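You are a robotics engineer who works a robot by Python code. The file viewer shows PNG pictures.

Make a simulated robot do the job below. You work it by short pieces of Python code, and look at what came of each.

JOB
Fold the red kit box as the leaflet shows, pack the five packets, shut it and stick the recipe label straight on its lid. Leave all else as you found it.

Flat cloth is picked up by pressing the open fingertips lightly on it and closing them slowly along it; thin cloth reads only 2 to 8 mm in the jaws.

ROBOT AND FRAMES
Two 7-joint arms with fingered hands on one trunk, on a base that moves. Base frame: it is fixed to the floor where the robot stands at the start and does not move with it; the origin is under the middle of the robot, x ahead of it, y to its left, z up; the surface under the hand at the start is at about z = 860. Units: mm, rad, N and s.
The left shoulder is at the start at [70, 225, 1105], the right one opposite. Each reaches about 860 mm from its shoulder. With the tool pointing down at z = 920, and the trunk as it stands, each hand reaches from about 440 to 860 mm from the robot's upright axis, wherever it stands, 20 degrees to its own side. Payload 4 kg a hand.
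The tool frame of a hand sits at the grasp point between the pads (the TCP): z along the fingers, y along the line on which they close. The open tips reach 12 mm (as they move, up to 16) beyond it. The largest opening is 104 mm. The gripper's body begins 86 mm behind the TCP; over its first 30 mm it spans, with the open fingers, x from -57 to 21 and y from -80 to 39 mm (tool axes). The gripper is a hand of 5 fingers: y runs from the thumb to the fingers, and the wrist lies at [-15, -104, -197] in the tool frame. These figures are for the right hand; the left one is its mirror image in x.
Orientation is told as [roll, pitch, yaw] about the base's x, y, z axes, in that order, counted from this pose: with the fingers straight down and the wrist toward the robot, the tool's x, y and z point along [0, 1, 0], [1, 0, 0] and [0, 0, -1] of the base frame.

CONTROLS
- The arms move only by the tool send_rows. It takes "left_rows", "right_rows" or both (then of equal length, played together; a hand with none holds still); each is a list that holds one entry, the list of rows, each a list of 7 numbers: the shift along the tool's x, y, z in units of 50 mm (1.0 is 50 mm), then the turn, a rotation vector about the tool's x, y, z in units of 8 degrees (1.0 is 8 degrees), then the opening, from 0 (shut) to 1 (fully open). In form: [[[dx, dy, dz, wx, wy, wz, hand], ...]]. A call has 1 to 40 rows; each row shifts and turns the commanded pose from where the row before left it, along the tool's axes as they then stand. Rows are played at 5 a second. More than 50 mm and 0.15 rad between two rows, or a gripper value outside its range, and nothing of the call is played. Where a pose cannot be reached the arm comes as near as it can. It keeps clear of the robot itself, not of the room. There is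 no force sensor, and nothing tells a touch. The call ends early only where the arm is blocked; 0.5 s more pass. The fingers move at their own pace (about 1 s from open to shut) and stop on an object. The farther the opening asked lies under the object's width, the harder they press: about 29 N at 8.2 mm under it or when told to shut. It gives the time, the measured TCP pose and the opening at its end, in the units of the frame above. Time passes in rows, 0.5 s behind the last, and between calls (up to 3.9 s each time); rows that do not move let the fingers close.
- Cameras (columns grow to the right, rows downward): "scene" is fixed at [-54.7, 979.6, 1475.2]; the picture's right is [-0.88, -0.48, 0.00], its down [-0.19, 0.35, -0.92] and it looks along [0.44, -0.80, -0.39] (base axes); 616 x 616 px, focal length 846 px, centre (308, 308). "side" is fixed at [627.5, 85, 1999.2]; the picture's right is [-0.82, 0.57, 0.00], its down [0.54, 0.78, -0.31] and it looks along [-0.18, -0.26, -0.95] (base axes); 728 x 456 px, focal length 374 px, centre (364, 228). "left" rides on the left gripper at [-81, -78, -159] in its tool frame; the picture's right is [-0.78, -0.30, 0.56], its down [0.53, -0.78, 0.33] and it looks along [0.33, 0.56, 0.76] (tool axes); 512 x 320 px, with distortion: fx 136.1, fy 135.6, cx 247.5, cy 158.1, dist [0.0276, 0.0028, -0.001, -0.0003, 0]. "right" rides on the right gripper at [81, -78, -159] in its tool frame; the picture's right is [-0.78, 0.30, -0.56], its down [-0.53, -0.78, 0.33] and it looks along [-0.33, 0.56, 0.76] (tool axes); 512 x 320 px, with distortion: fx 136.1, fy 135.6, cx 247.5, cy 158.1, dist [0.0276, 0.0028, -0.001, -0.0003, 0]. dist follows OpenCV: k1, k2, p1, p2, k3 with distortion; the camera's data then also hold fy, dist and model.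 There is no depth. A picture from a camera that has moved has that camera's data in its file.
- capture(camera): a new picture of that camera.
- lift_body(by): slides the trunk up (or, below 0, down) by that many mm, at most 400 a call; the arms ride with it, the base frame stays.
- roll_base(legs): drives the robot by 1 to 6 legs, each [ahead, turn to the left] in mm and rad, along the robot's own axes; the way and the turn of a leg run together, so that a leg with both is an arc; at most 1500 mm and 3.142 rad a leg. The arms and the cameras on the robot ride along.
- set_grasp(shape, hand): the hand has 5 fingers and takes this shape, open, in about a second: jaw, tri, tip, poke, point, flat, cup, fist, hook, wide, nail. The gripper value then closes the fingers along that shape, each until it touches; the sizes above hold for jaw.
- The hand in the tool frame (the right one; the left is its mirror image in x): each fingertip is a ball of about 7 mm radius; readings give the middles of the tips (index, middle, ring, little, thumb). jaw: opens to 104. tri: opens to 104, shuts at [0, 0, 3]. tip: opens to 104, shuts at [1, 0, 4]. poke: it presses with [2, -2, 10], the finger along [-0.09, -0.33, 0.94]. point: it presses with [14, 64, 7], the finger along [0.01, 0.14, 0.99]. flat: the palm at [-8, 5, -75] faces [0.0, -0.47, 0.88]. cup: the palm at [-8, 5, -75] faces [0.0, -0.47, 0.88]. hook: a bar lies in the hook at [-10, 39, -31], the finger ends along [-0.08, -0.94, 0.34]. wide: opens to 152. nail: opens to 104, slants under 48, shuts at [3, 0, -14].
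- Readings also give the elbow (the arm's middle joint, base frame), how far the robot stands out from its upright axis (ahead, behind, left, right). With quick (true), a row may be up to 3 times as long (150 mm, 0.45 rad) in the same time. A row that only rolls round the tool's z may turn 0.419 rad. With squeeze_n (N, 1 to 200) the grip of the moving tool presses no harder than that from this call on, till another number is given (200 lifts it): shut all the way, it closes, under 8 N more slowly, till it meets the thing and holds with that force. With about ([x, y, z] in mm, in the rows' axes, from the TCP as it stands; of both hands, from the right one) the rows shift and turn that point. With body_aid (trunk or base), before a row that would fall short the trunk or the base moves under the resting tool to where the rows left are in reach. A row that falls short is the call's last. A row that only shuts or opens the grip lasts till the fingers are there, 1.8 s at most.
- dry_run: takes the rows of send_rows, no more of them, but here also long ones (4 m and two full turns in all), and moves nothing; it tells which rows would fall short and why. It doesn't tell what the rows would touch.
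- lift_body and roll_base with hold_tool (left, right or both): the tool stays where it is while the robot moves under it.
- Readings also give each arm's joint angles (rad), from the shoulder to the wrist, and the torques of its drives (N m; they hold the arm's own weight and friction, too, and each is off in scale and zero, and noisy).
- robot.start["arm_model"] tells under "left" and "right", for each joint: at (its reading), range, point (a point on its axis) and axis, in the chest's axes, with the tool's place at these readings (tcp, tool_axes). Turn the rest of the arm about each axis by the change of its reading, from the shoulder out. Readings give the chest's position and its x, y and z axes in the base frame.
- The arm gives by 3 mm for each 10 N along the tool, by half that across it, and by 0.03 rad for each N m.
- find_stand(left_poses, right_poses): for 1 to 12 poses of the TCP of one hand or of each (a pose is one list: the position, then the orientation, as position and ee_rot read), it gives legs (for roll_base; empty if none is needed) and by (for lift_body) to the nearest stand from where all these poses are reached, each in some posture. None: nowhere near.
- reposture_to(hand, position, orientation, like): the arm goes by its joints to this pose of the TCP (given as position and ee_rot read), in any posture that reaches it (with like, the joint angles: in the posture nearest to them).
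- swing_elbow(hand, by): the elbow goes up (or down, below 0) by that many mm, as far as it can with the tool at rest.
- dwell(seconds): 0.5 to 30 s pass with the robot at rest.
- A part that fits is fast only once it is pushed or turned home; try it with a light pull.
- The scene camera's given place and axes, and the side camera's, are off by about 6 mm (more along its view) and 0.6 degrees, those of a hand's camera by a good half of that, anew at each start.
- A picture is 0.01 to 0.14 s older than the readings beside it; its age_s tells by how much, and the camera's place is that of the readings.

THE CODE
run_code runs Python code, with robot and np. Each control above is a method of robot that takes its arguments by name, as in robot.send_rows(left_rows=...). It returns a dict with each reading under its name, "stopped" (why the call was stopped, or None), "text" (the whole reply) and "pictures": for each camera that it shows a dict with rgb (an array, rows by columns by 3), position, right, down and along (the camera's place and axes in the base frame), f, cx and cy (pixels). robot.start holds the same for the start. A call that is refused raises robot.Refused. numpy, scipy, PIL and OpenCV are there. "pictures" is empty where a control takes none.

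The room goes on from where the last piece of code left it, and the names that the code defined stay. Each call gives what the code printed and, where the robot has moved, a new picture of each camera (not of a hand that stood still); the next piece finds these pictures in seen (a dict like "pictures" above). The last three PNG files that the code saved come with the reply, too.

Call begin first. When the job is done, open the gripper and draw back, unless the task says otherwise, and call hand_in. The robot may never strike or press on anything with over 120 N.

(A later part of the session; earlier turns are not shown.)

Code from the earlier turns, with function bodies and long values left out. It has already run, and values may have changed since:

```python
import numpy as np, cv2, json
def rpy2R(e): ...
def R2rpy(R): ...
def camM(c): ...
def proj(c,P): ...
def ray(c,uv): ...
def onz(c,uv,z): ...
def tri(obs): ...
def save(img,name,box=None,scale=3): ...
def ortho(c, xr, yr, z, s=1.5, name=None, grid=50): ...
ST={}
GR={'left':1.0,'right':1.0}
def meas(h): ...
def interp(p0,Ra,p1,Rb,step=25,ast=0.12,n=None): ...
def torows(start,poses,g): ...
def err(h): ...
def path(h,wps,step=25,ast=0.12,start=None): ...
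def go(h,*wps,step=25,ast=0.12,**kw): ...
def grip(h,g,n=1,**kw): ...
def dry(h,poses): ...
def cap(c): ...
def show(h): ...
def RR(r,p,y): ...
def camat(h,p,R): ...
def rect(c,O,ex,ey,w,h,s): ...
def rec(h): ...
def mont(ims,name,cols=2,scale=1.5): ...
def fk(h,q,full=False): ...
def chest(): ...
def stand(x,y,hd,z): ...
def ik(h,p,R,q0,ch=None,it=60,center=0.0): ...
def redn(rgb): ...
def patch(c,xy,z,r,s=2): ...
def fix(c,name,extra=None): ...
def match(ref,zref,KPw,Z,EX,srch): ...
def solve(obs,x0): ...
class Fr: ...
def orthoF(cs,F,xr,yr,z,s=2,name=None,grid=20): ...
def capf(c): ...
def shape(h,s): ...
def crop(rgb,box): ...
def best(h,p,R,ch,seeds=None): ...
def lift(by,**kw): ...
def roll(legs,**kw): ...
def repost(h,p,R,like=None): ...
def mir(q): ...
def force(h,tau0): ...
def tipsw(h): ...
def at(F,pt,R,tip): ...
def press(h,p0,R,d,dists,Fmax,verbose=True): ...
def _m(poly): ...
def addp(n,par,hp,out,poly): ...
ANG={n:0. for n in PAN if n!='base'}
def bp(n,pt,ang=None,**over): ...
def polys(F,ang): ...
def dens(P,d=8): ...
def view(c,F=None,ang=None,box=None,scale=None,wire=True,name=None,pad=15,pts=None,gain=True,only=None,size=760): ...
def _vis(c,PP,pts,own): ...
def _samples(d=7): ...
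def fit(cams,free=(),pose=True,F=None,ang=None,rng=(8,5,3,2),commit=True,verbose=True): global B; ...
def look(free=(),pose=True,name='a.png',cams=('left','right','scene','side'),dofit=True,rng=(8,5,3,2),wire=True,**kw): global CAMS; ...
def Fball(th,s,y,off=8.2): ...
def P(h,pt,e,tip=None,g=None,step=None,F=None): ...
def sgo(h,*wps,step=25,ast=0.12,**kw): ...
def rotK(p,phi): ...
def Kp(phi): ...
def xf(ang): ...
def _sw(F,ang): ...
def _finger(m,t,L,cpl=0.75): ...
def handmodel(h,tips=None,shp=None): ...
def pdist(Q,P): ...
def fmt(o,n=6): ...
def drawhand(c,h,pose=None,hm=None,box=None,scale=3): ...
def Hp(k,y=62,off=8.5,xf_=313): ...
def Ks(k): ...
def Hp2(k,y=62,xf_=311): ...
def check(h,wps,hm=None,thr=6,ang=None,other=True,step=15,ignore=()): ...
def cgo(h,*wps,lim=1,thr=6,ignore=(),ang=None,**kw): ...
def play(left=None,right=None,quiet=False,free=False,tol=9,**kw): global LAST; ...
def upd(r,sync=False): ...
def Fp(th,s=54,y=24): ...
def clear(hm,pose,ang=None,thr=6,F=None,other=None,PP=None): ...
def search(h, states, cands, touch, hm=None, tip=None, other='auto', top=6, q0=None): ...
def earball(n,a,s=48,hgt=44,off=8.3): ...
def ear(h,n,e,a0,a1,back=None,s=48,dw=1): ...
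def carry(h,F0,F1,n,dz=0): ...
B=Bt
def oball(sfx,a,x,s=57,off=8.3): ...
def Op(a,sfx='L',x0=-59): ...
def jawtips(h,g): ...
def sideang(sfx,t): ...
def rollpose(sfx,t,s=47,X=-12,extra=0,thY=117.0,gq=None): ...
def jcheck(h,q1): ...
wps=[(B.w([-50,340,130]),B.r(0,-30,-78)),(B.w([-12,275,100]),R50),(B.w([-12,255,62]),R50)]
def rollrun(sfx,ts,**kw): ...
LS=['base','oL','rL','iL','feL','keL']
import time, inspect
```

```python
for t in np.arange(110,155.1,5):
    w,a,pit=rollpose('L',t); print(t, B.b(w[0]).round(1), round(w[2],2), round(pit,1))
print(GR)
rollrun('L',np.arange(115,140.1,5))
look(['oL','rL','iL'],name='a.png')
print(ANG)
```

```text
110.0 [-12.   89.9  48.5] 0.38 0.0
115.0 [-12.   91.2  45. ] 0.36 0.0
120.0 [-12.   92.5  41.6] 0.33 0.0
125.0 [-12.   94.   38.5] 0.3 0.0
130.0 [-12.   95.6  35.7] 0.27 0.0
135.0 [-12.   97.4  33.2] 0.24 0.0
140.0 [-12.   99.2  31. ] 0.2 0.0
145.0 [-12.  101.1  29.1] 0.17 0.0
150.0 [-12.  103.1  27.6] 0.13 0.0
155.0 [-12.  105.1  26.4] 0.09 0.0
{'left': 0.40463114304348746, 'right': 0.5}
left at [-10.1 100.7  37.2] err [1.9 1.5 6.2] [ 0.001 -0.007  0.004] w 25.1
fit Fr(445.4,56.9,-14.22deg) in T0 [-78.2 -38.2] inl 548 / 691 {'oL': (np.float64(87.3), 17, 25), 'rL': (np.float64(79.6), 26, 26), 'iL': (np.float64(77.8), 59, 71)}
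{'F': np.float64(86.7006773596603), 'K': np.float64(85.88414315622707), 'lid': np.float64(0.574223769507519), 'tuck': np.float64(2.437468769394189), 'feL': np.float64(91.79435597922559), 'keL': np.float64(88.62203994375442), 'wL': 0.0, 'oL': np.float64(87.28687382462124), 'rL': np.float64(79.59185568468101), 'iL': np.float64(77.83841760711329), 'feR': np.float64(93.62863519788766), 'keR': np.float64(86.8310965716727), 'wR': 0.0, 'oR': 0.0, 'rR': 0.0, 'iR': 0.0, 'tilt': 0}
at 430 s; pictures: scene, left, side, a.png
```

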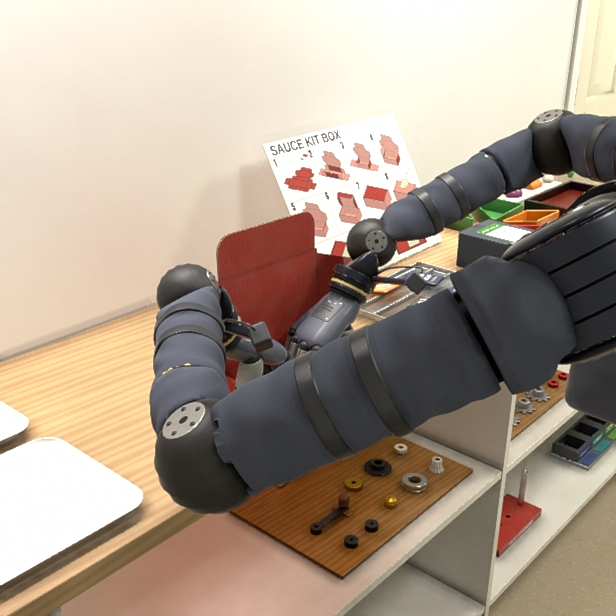

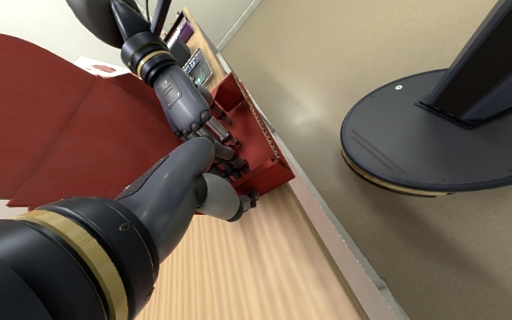

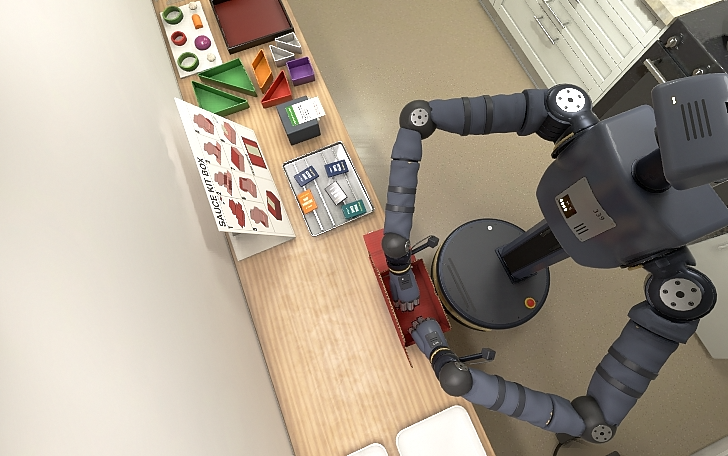

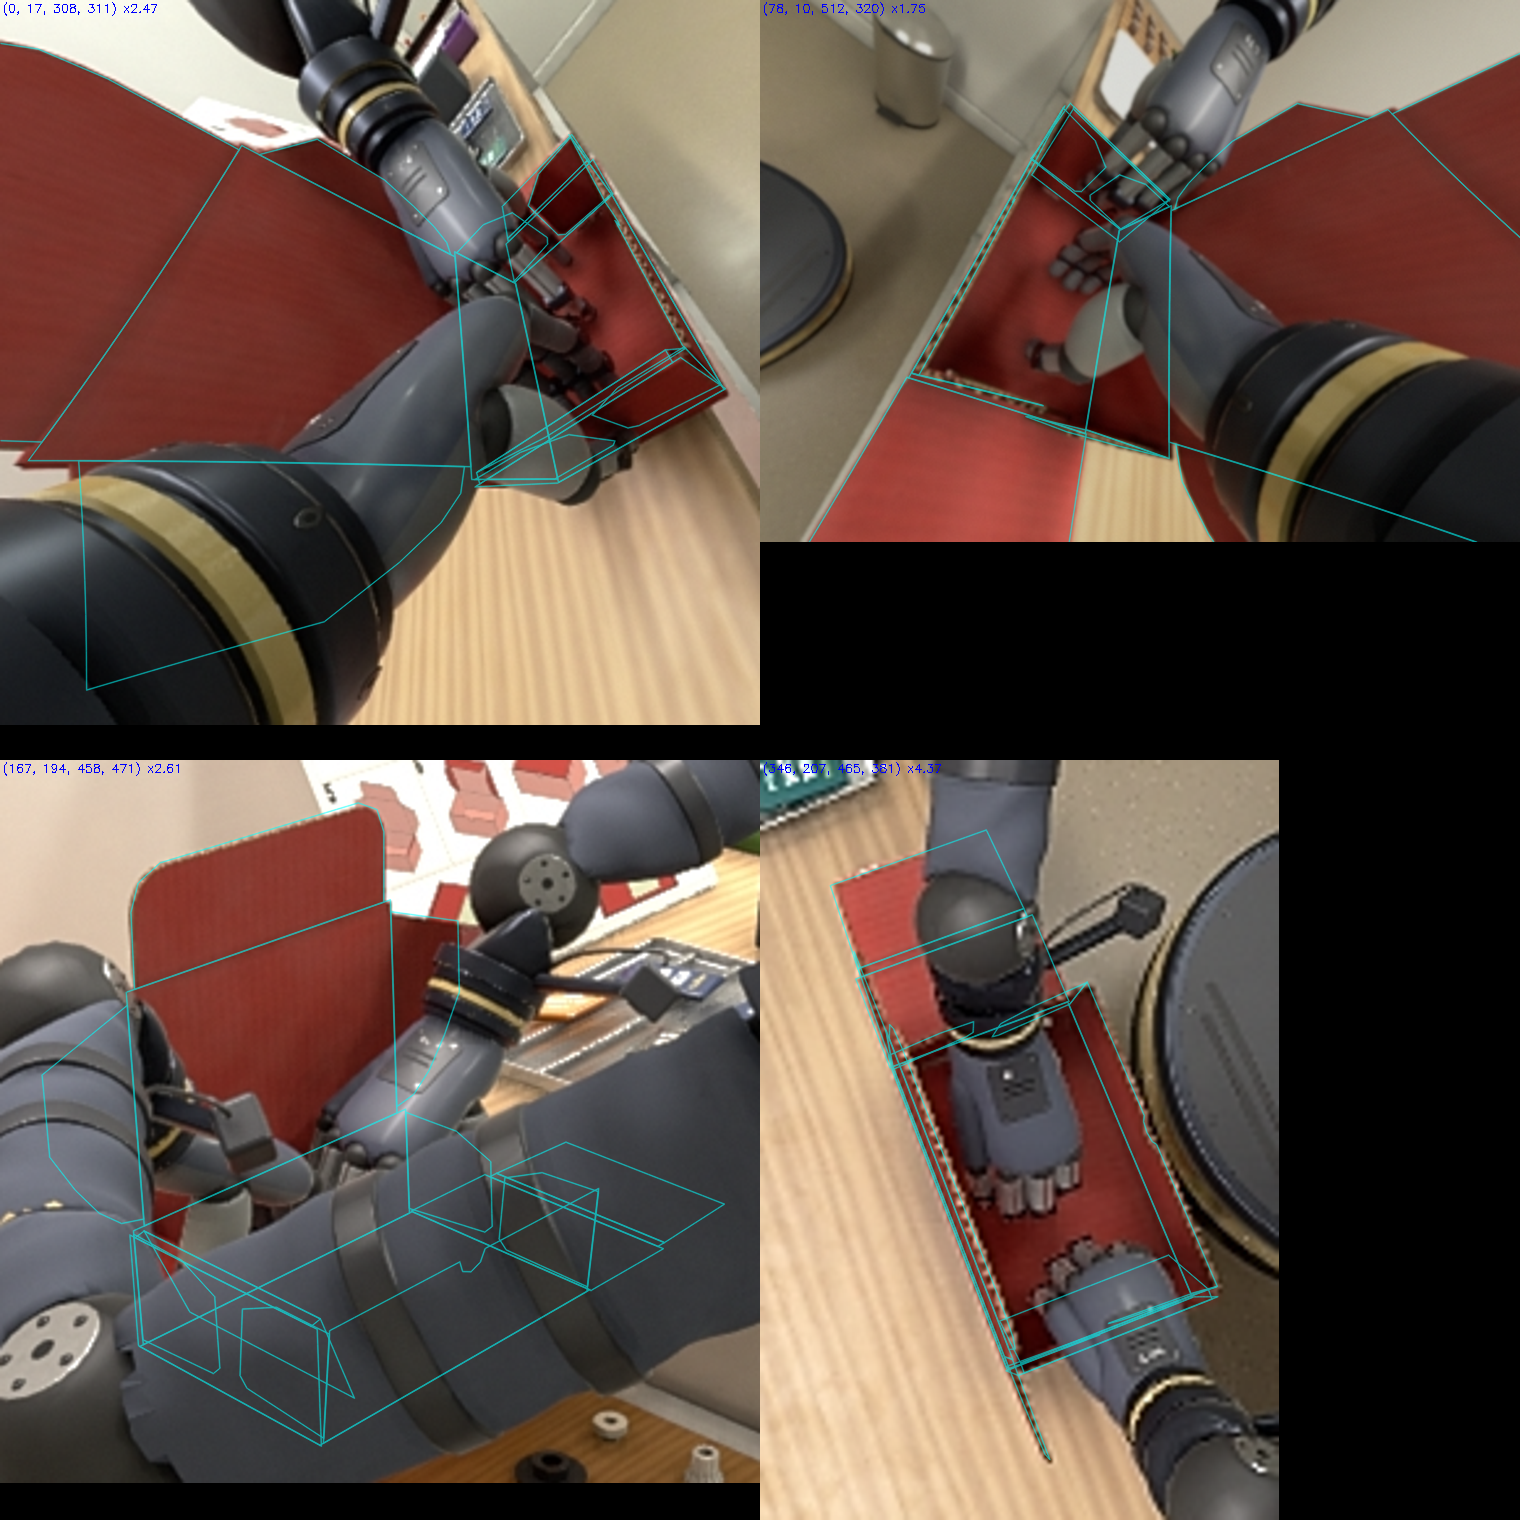

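```python
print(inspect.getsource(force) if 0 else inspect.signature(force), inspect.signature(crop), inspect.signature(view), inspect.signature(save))
c=CAMS['right']
u=proj(c,B.w([0,100,35])); print(u)
import cv2
from PIL import Image
def zoom(c,pt,half=60,sc=7,name=None):
    u=np.ravel(proj(c,pt)); x0=int(max(0,u[0]-half)); y0=int(max(0,u[1]-half))
    im=c['rgb'][y0:y0+2*half,x0:x0+2*half]; im=cv2.resize(im,None,fx=sc,fy=sc,interpolation=cv2.INTER_CUBIC)
    if name: Image.fromarray(im).save(name)
    return im
a=zoom(CAMS['right'],B.w([0,100,35]),50,8); b=zoom(CAMS['left'],B.w([-10,100,35]),50,8)
Image.fromarray(np.hstack([a,b])).save('a.png')
print([B.b(t).round(1) for t in tipsw('left')])
print(ST['left'].keys() if 'left' in ST else ST.keys())
```

```text
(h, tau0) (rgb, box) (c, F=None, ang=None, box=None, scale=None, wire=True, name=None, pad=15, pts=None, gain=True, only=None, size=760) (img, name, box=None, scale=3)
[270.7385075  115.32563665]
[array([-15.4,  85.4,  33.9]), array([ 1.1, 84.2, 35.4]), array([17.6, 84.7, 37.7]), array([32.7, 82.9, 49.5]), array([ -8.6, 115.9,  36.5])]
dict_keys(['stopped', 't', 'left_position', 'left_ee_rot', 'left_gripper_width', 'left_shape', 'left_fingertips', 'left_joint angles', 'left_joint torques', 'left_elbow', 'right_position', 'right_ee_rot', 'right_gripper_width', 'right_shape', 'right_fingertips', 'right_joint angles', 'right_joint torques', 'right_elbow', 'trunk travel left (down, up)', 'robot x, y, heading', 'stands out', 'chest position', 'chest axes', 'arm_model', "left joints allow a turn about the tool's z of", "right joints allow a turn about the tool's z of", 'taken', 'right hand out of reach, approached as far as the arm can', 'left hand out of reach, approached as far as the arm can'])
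at 430 s; pictures: a.png
```

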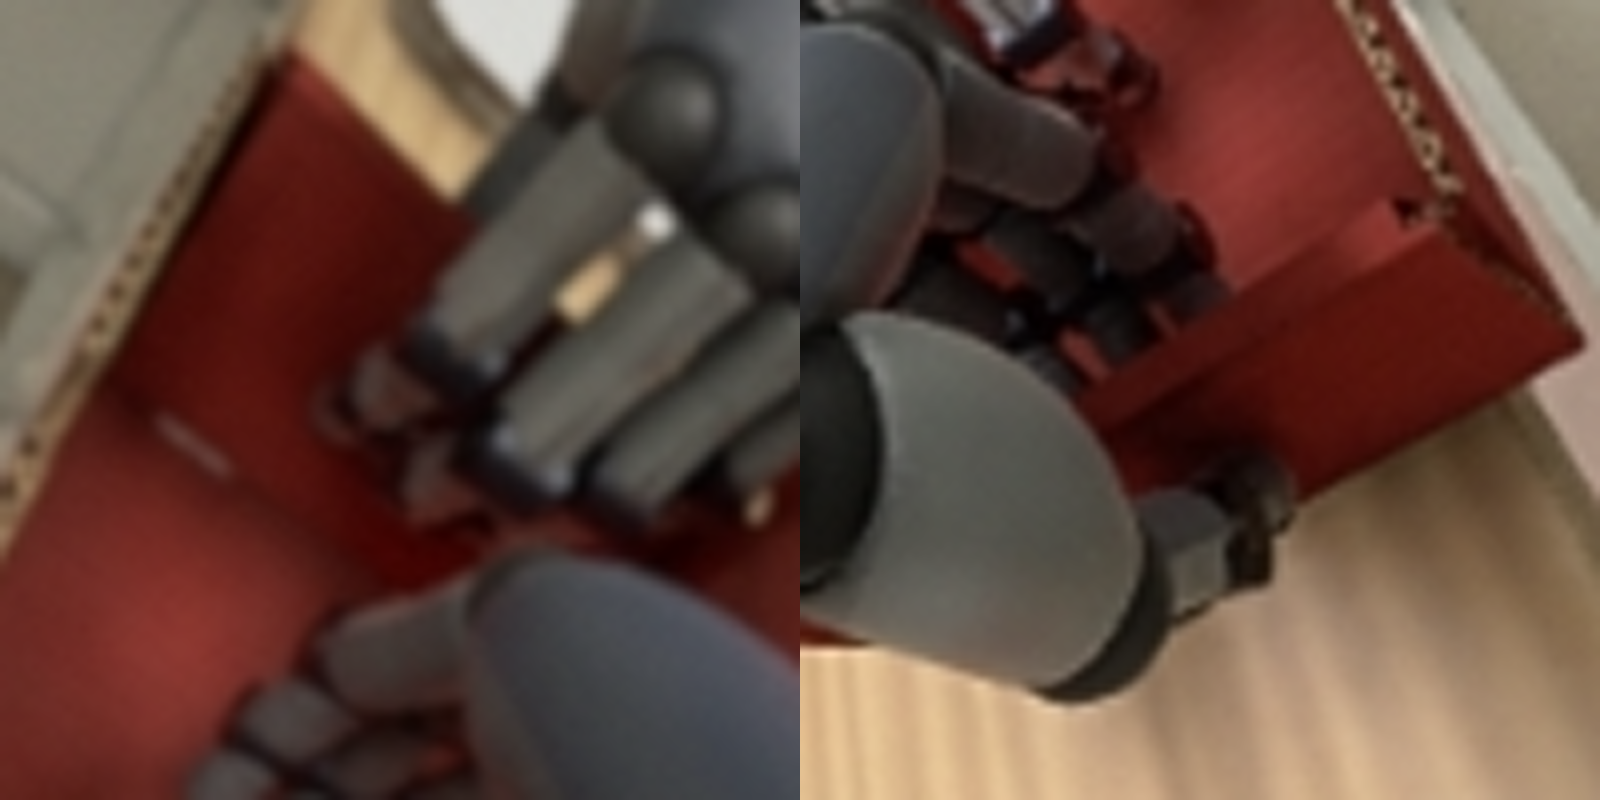

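```python
R=B.r(0,0,-90)
out=[(B.w([-12,y,z]),R,g) for y,z,g in [(100,34,0.2),(101.5,35,0.16),(103,35,0.12),(104.5,35,0.08),(105,35,0.08)]]
play(left=out)
print([B.b(t).round(1) for t in tipsw('left')])
look(['oL','rL','iL'],name='b.png',dofit=False)
a=zoom(CAMS['right'],B.w([0,100,35]),50,8); b=zoom(CAMS['left'],B.w([-10,100,35]),50,8)
Image.fromarray(np.hstack([a,b])).save('a.png')
```

```text
left at [-11.4 106.6  35.9] err [0.6 1.6 0.9] [ 0.001 -0.005  0.   ] w 17.6
[array([-16.6,  95.7,  35.4]), array([-0.6, 94.5, 35. ]), array([15.8, 94.3, 37.7]), array([31.5, 90.4, 48.4]), array([-11.4, 113.7,  36.1])]
at 432 s; pictures: scene, left, side, b.png, a.png
```

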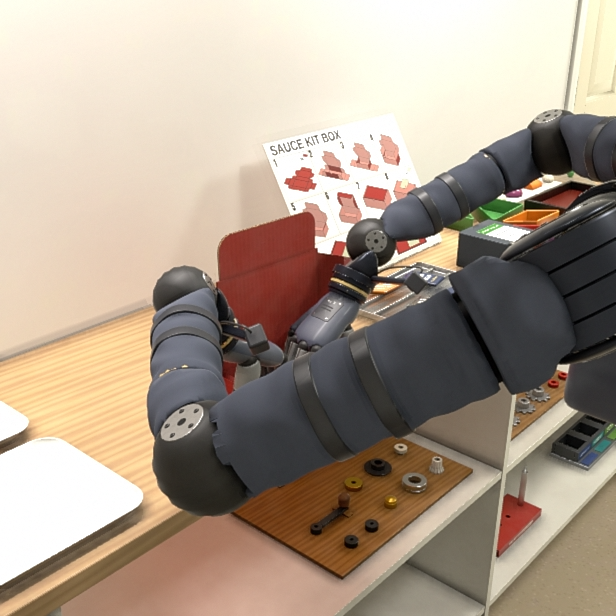

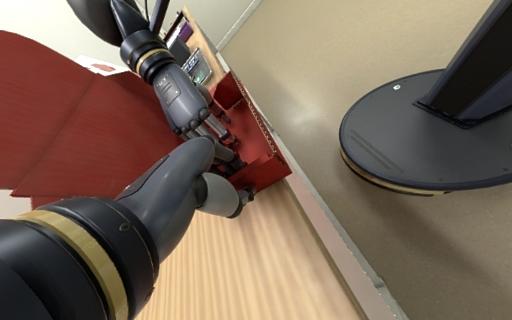

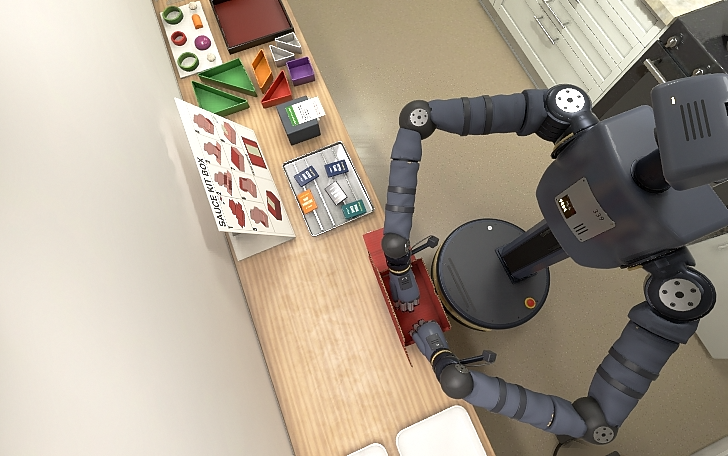

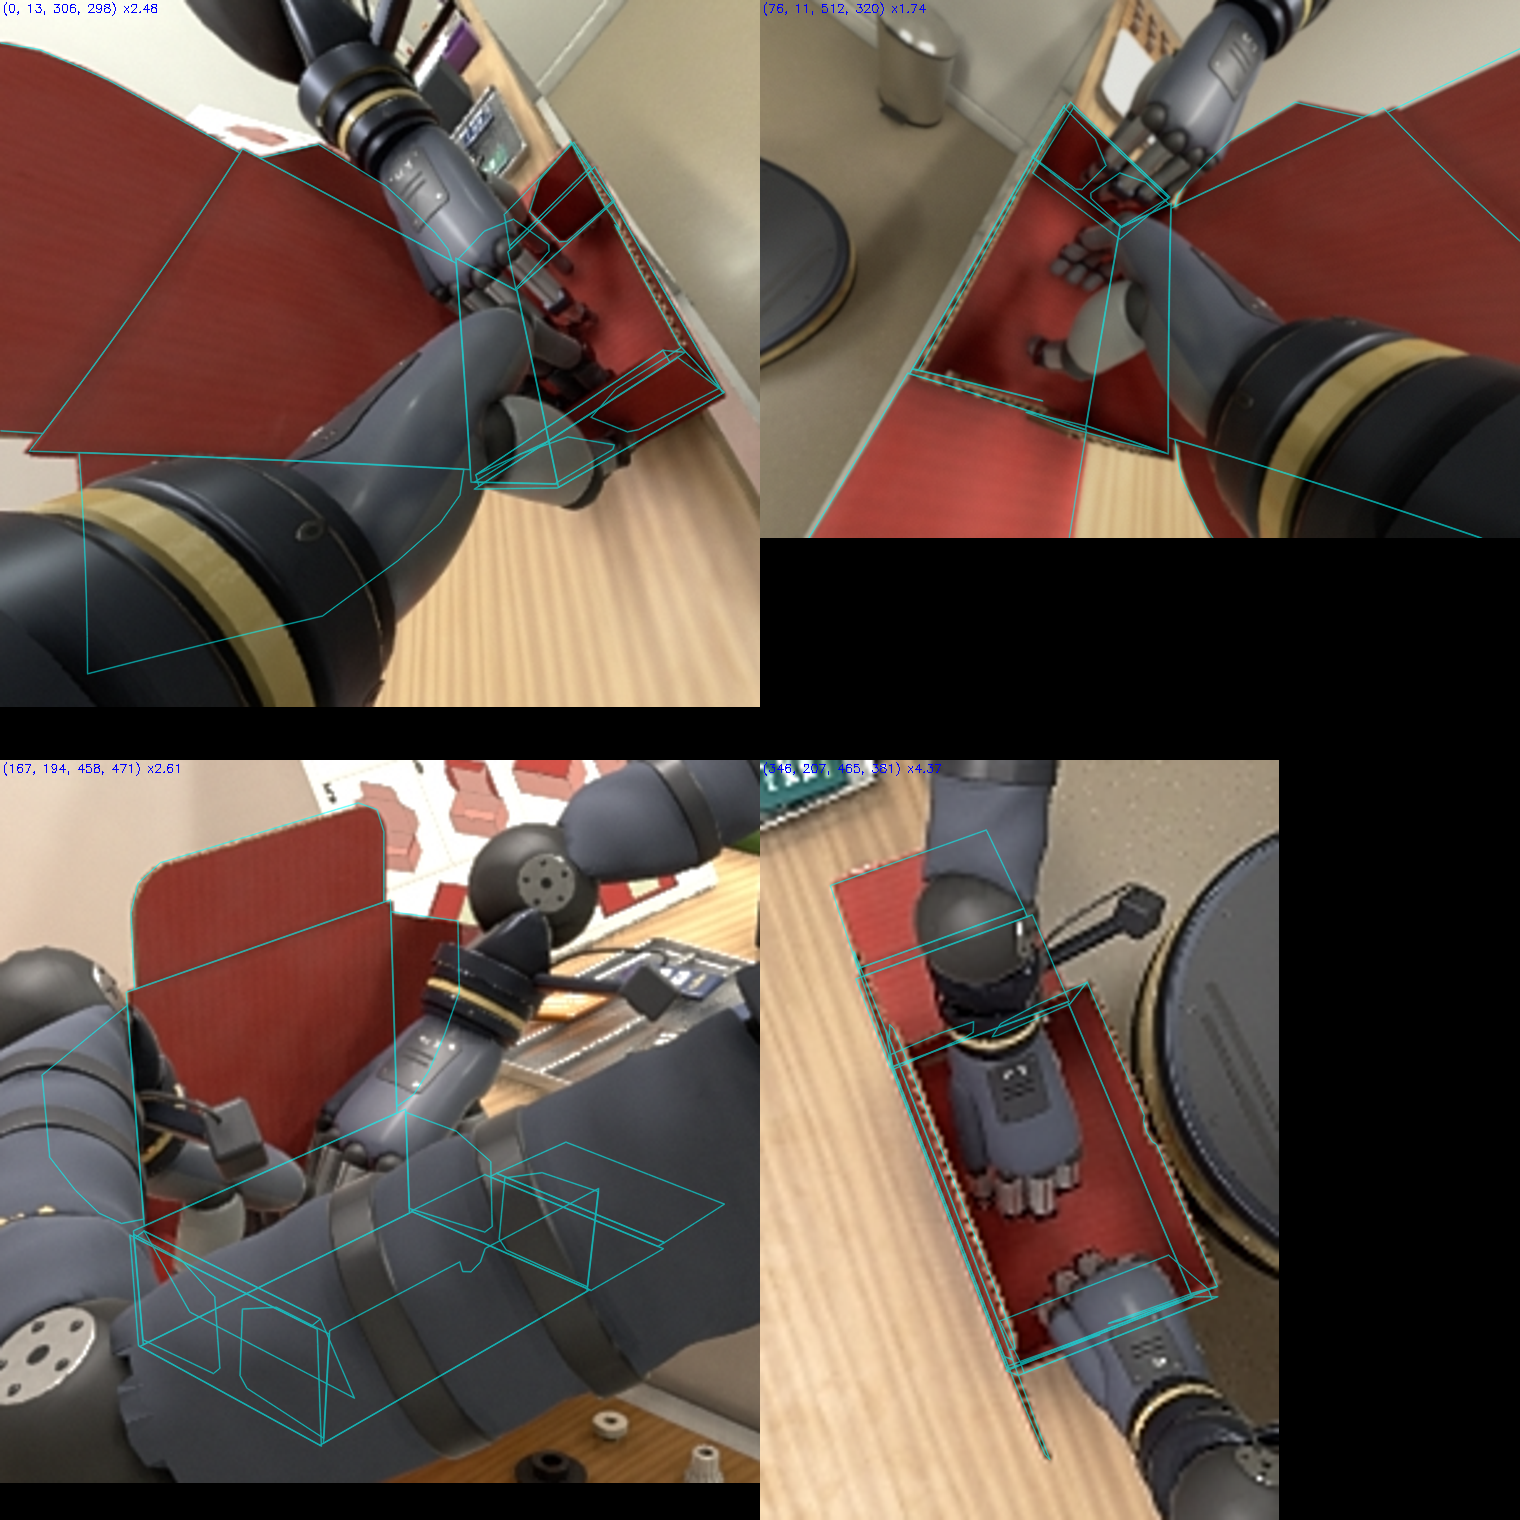

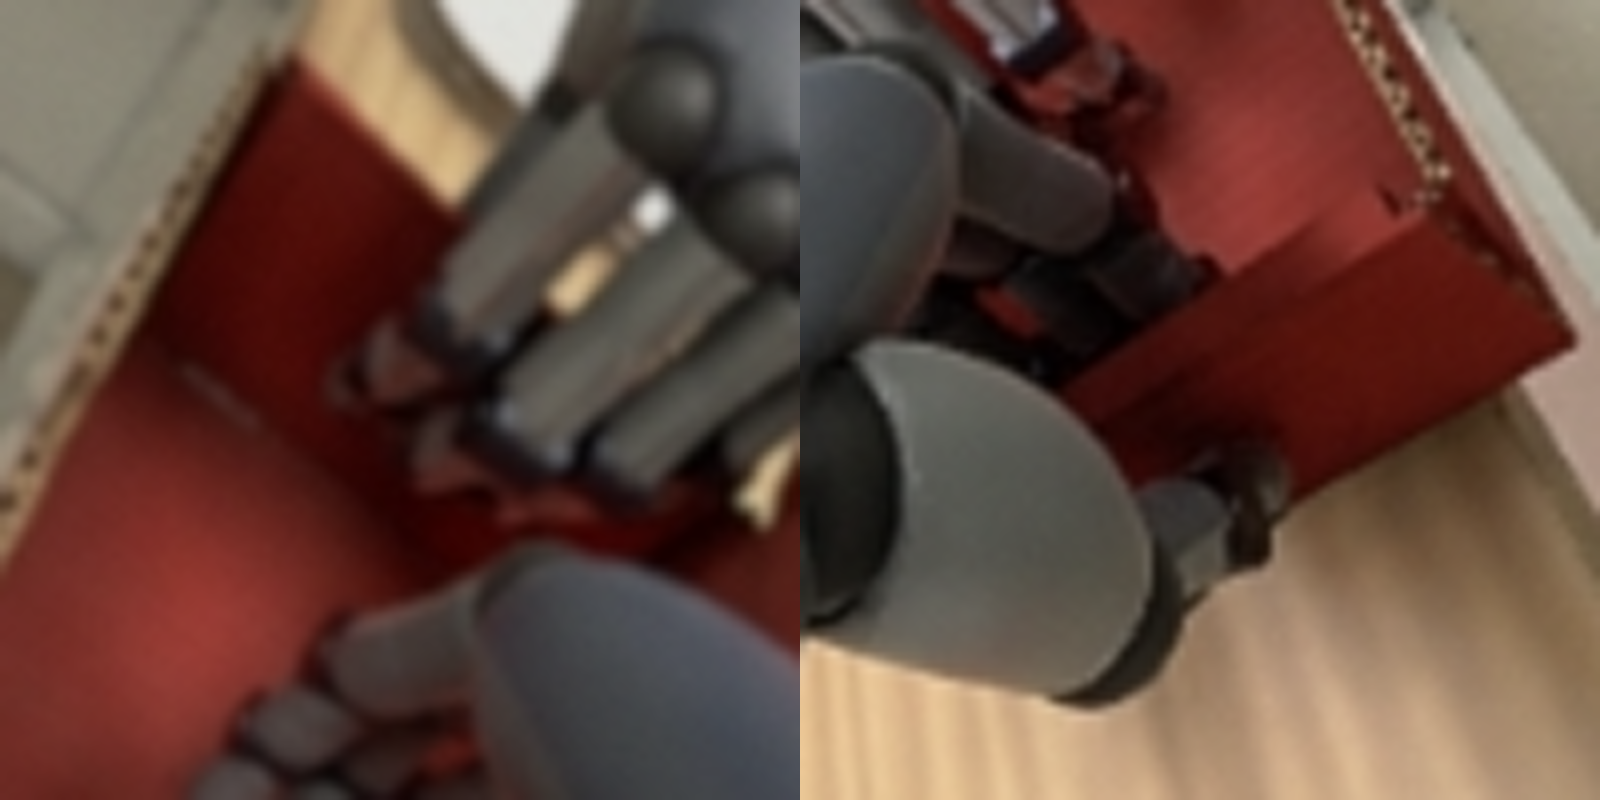

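```python
c=CAMS['right']; u=np.ravel(proj(c,B.w([0,100,35]))); x0=int(u[0]-50); y0=int(u[1]-50)
for px in [(183,368),(258,428),(150,335),(380,515)]:
    uv=(x0+(px[0]+.5)/8-.5,y0+(px[1]+.5)/8-.5)
    print(px,B.b(onz(c,uv,862.4)).round(1))
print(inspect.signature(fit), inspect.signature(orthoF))
look(['oL','rL','iL'],name='b.png'); print(ANG)
```

```text
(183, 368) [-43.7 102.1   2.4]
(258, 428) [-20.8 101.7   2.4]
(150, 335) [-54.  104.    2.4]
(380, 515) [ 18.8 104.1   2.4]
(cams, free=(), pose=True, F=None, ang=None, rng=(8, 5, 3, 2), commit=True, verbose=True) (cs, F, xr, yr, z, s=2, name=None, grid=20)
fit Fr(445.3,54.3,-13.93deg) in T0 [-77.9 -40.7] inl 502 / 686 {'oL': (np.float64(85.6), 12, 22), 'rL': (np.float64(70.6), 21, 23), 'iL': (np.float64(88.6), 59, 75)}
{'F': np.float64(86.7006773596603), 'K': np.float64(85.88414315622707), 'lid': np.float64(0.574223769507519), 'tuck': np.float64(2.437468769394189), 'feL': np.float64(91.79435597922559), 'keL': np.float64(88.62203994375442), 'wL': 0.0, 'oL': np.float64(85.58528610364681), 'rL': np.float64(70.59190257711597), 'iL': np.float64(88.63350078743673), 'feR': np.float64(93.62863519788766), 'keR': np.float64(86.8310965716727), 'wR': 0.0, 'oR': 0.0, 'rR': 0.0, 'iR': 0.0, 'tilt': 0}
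at 432 s; pictures: b.png
```

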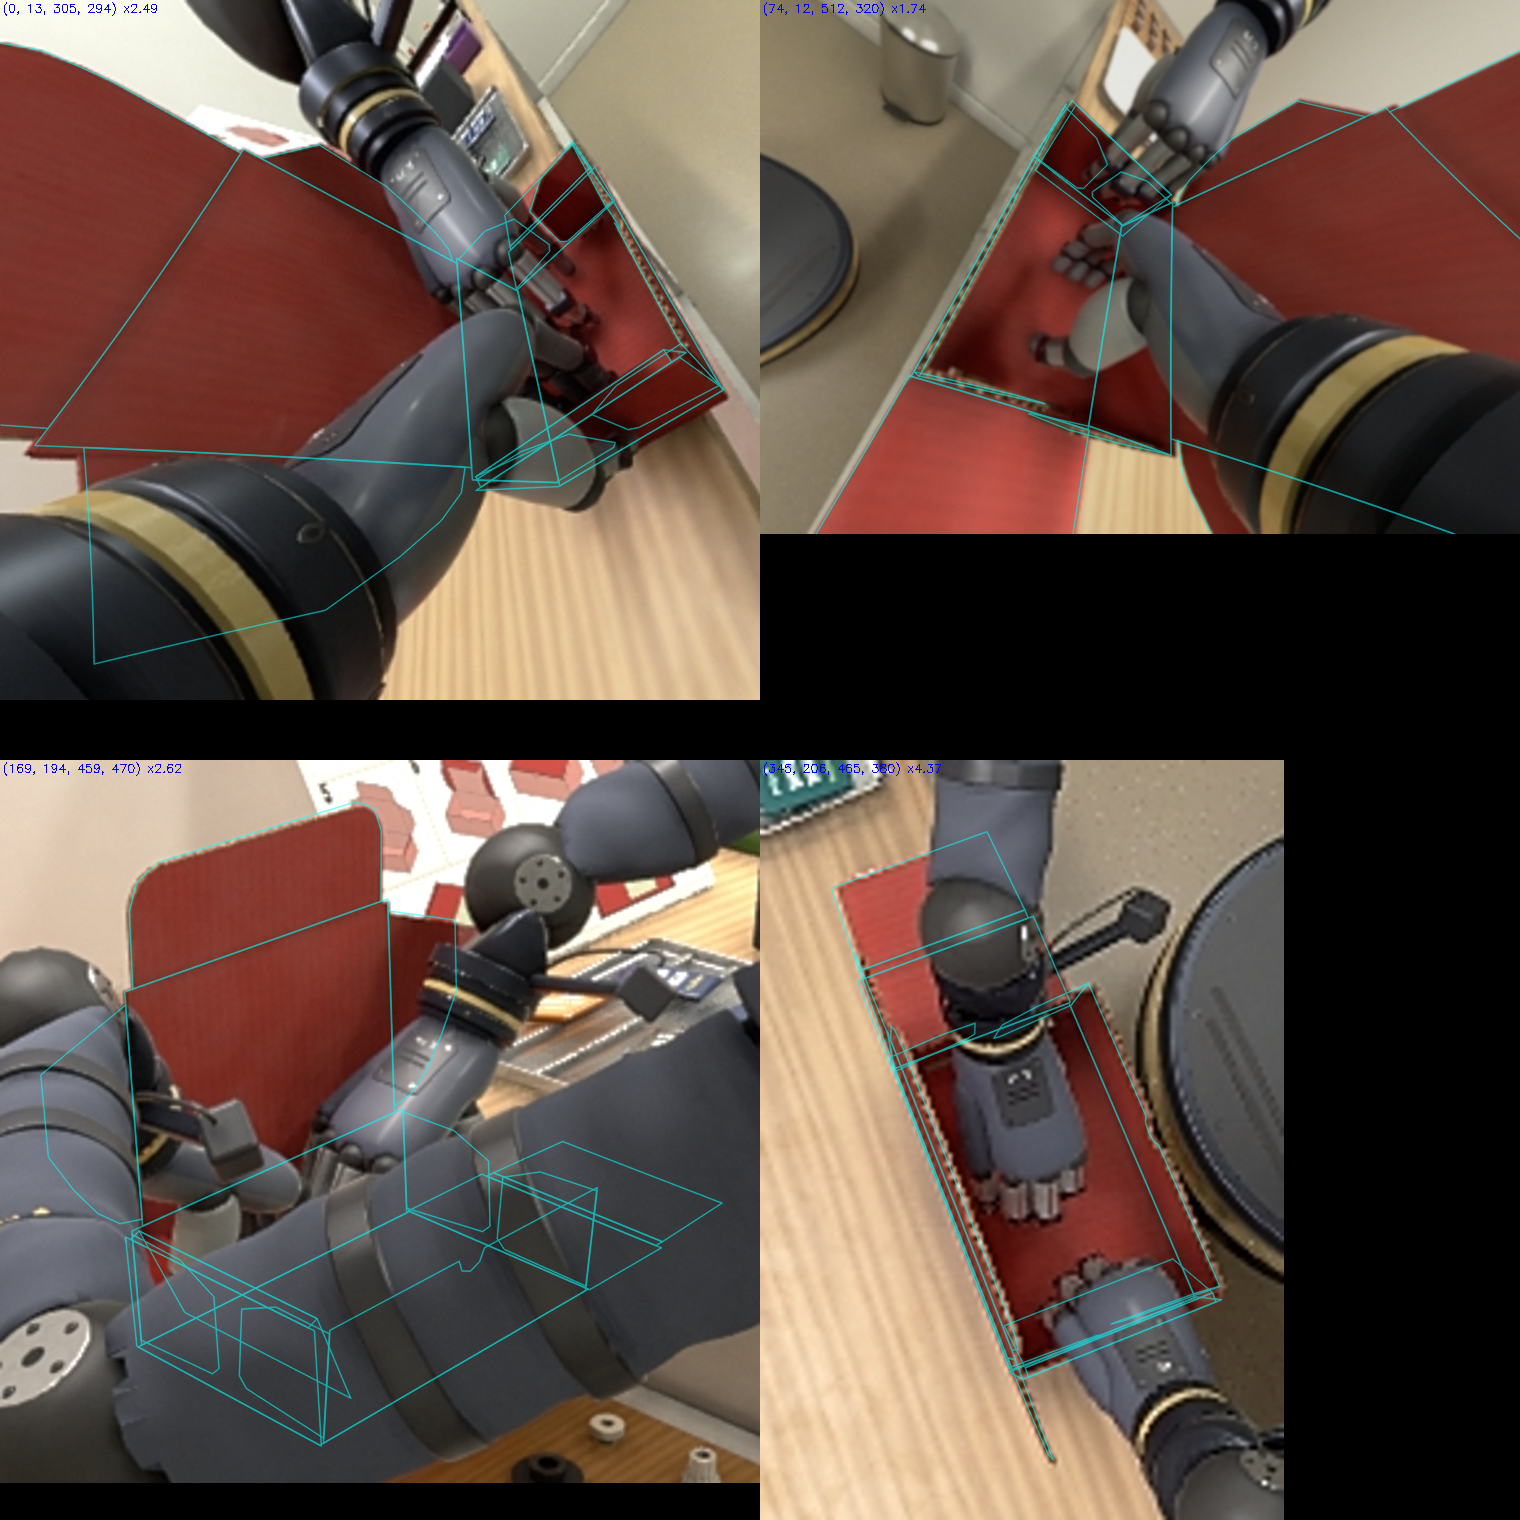

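```python
B=Fr(445.4,56.6,np.radians(-14.22)); ANG.update(oL=90,rL=90,iL=90)
R=B.r(0,0,-90)
play(left=[(B.w([-12,104,36]),R,0.2),(B.w([-12,102,38]),R,0.3),(B.w([-12,100,42]),R,0.4),(B.w([-12,100,42]),R,0.4)])
print([B.b(t).round(1) for t in tipsw('left')])
look([],name='b.png')
a=zoom(CAMS['right'],B.w([0,100,35]),50,8); b=zoom(CAMS['left'],B.w([-10,100,35]),50,8)
Image.fromarray(np.hstack([a,b])).save('a.png')
```

```text
left at [-11.4  99.1  43.7] err [ 0.6 -0.9  1.7] [ 0.001 -0.005 -0.002] w 41.8
[array([-17.2,  71.8,  39.8]), array([-1.6, 70.8, 39.5]), array([16.8, 71.3, 43.5]), array([31.9, 68.1, 54.9]), array([-10.4, 128.5,  40.9])]
fit Fr(445.8,54.6,-14.23deg) in T0 [-77.4 -40.4] inl 500 / 715 {}
at 434 s; pictures: scene, left, side, b.png, a.png
```

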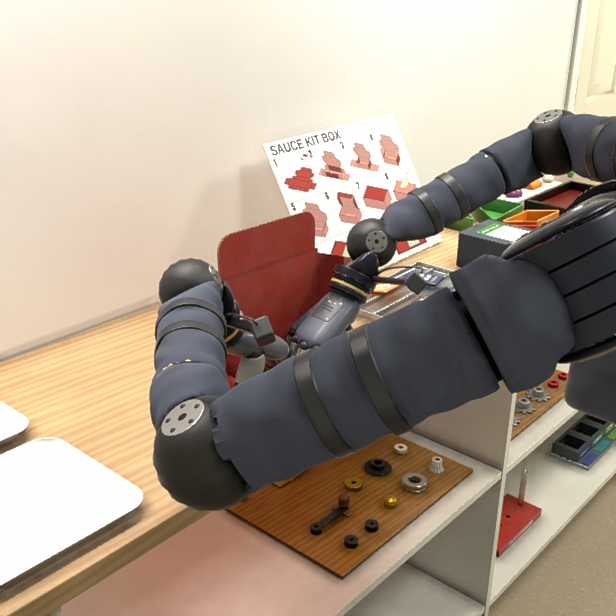

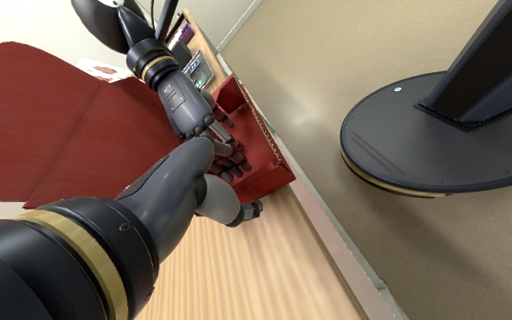

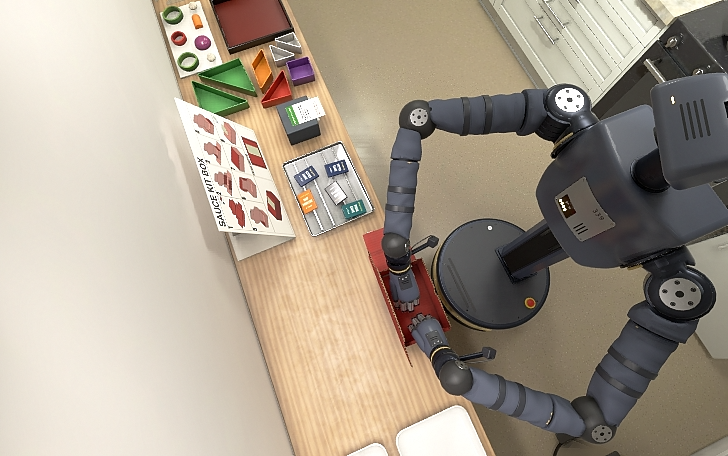

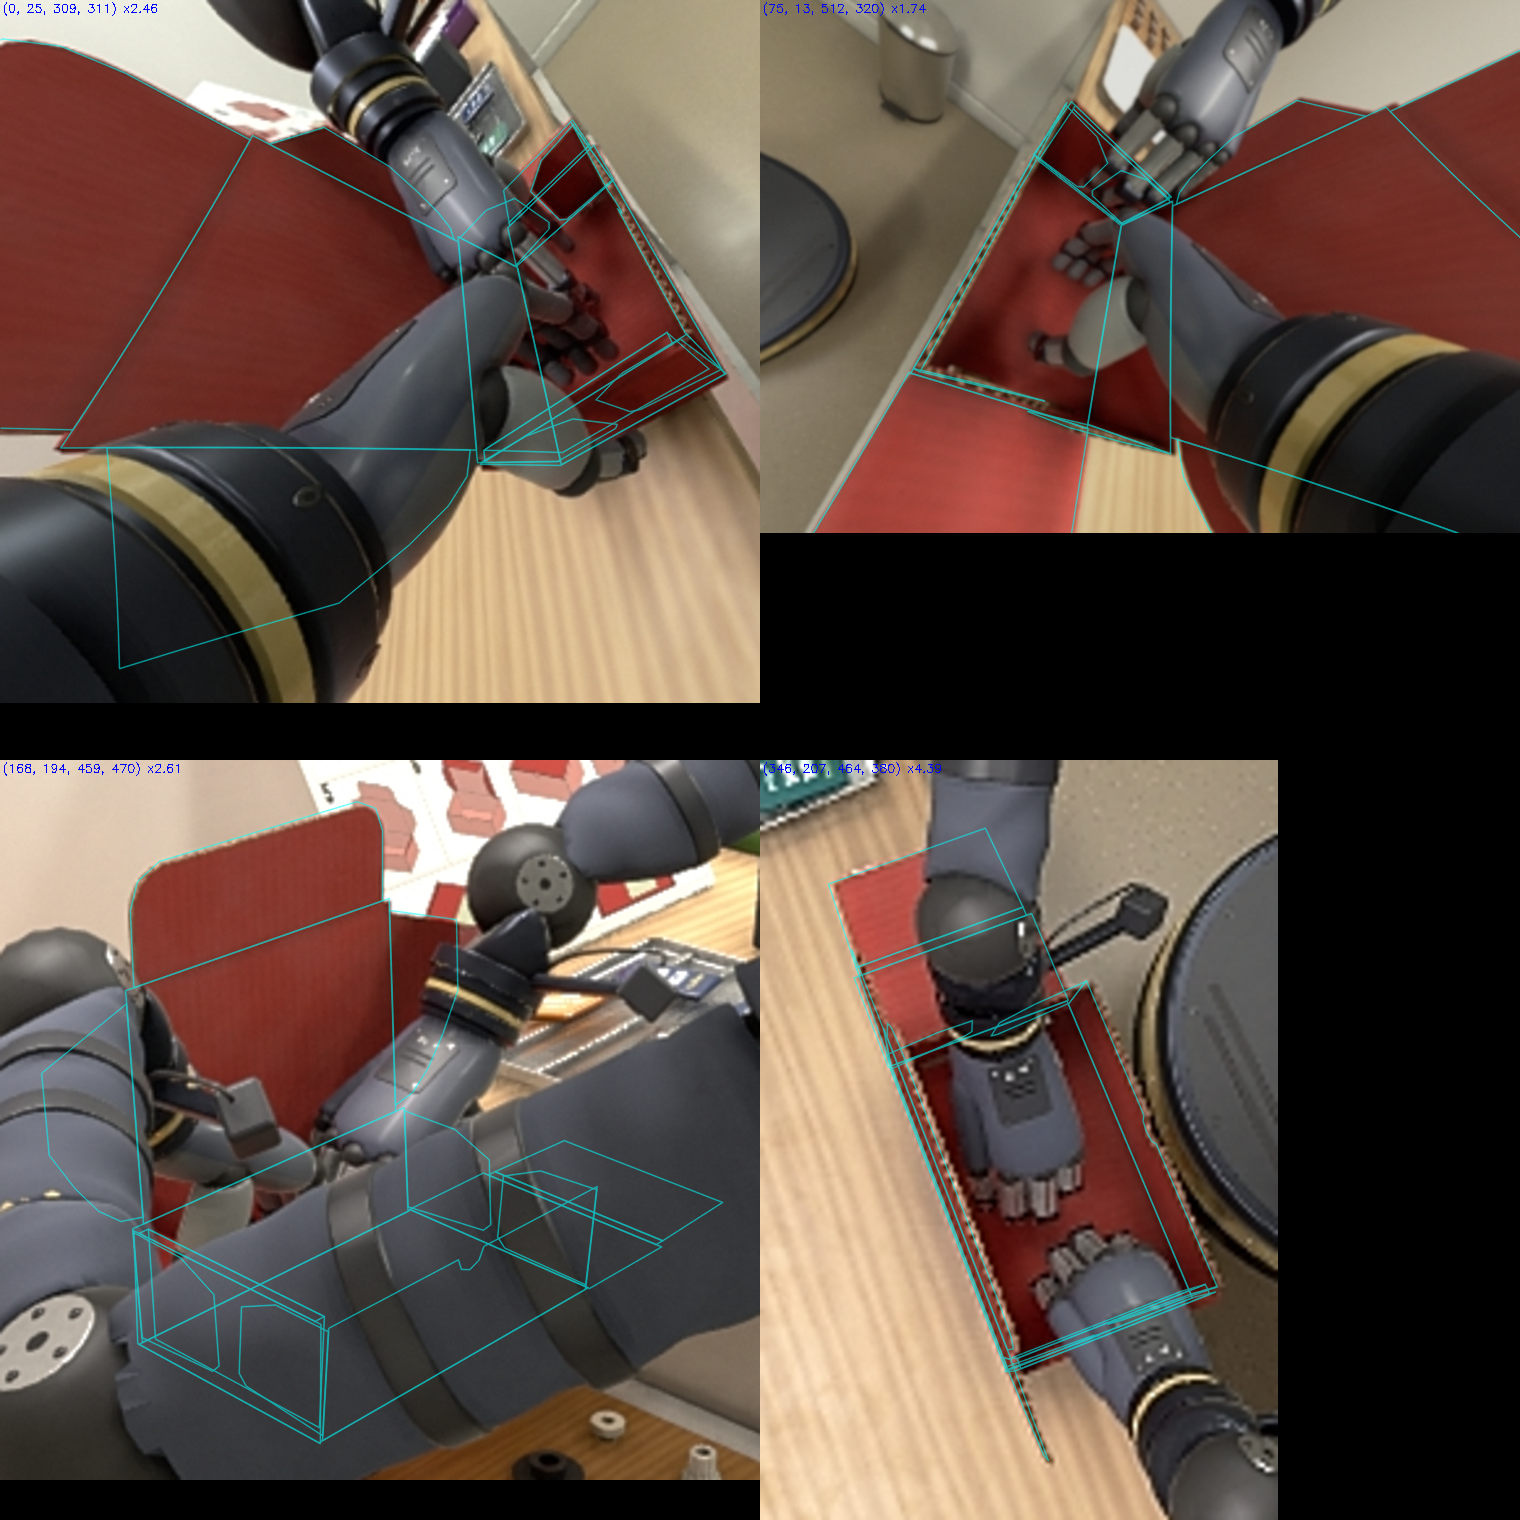

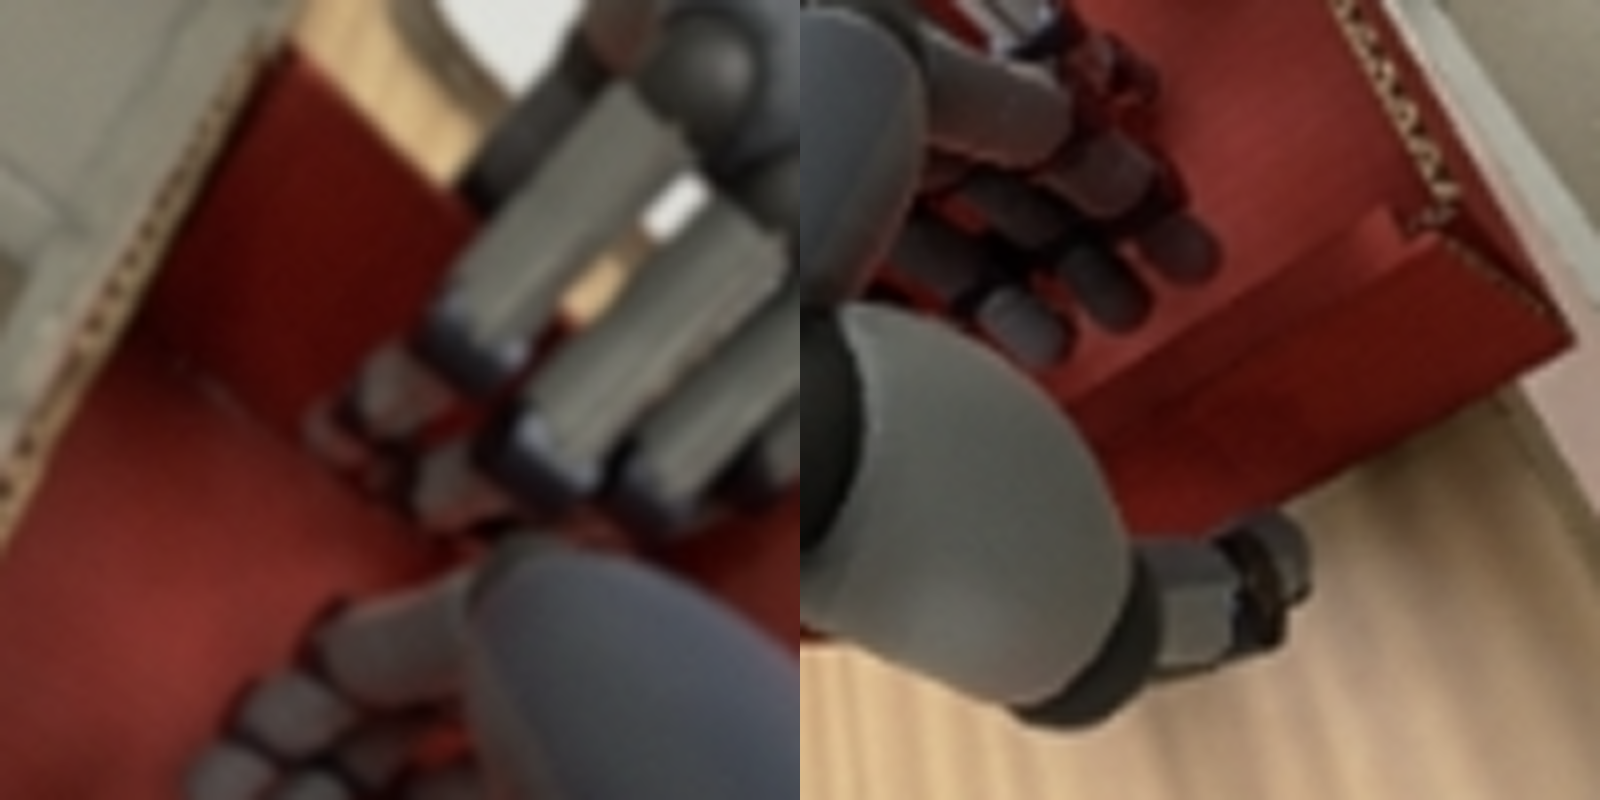

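```python
R=B.r(0,0,-90)
sgo('left',(B.w([-12,105,90]),R,0.5),(B.w([-25,130,120]),R,0.5),free=True)
look(['oL','F','K'],name='b.png')
a=zoom(CAMS['right'],B.w([0,100,35]),50,8); b=zoom(CAMS['left'],B.w([-10,100,35]),50,8)
Image.fromarray(np.hstack([a,b])).save('a.png'); print(ANG)
```

```text
left at [-23.4 130.9 119.3] err [ 1.6  0.9 -0.7] [ 0.    -0.005 -0.002] w 51.0
fit Fr(446.1,54.9,-14.29deg) in T0 [-77.1 -40. ] inl 611 / 774 {'oL': (np.float64(88.0), 22, 36), 'F': (np.float64(87.8), 124, 133), 'K': (np.float64(86.3), 44, 52)}
{'F': np.float64(87.76429961231953), 'K': np.float64(86.3130705922906), 'lid': np.float64(0.574223769507519), 'tuck': np.float64(2.437468769394189), 'feL': np.float64(91.79435597922559), 'keL': np.float64(88.62203994375442), 'wL': 0.0, 'oL': np.float64(88.00937805013095), 'rL': 90, 'iL': 90, 'feR': np.float64(93.62863519788766), 'keR': np.float64(86.8310965716727), 'wR': 0.0, 'oR': 0.0, 'rR': 0.0, 'iR': 0.0, 'tilt': 0}
at 435 s; pictures: scene, left, side, b.png, a.png
```

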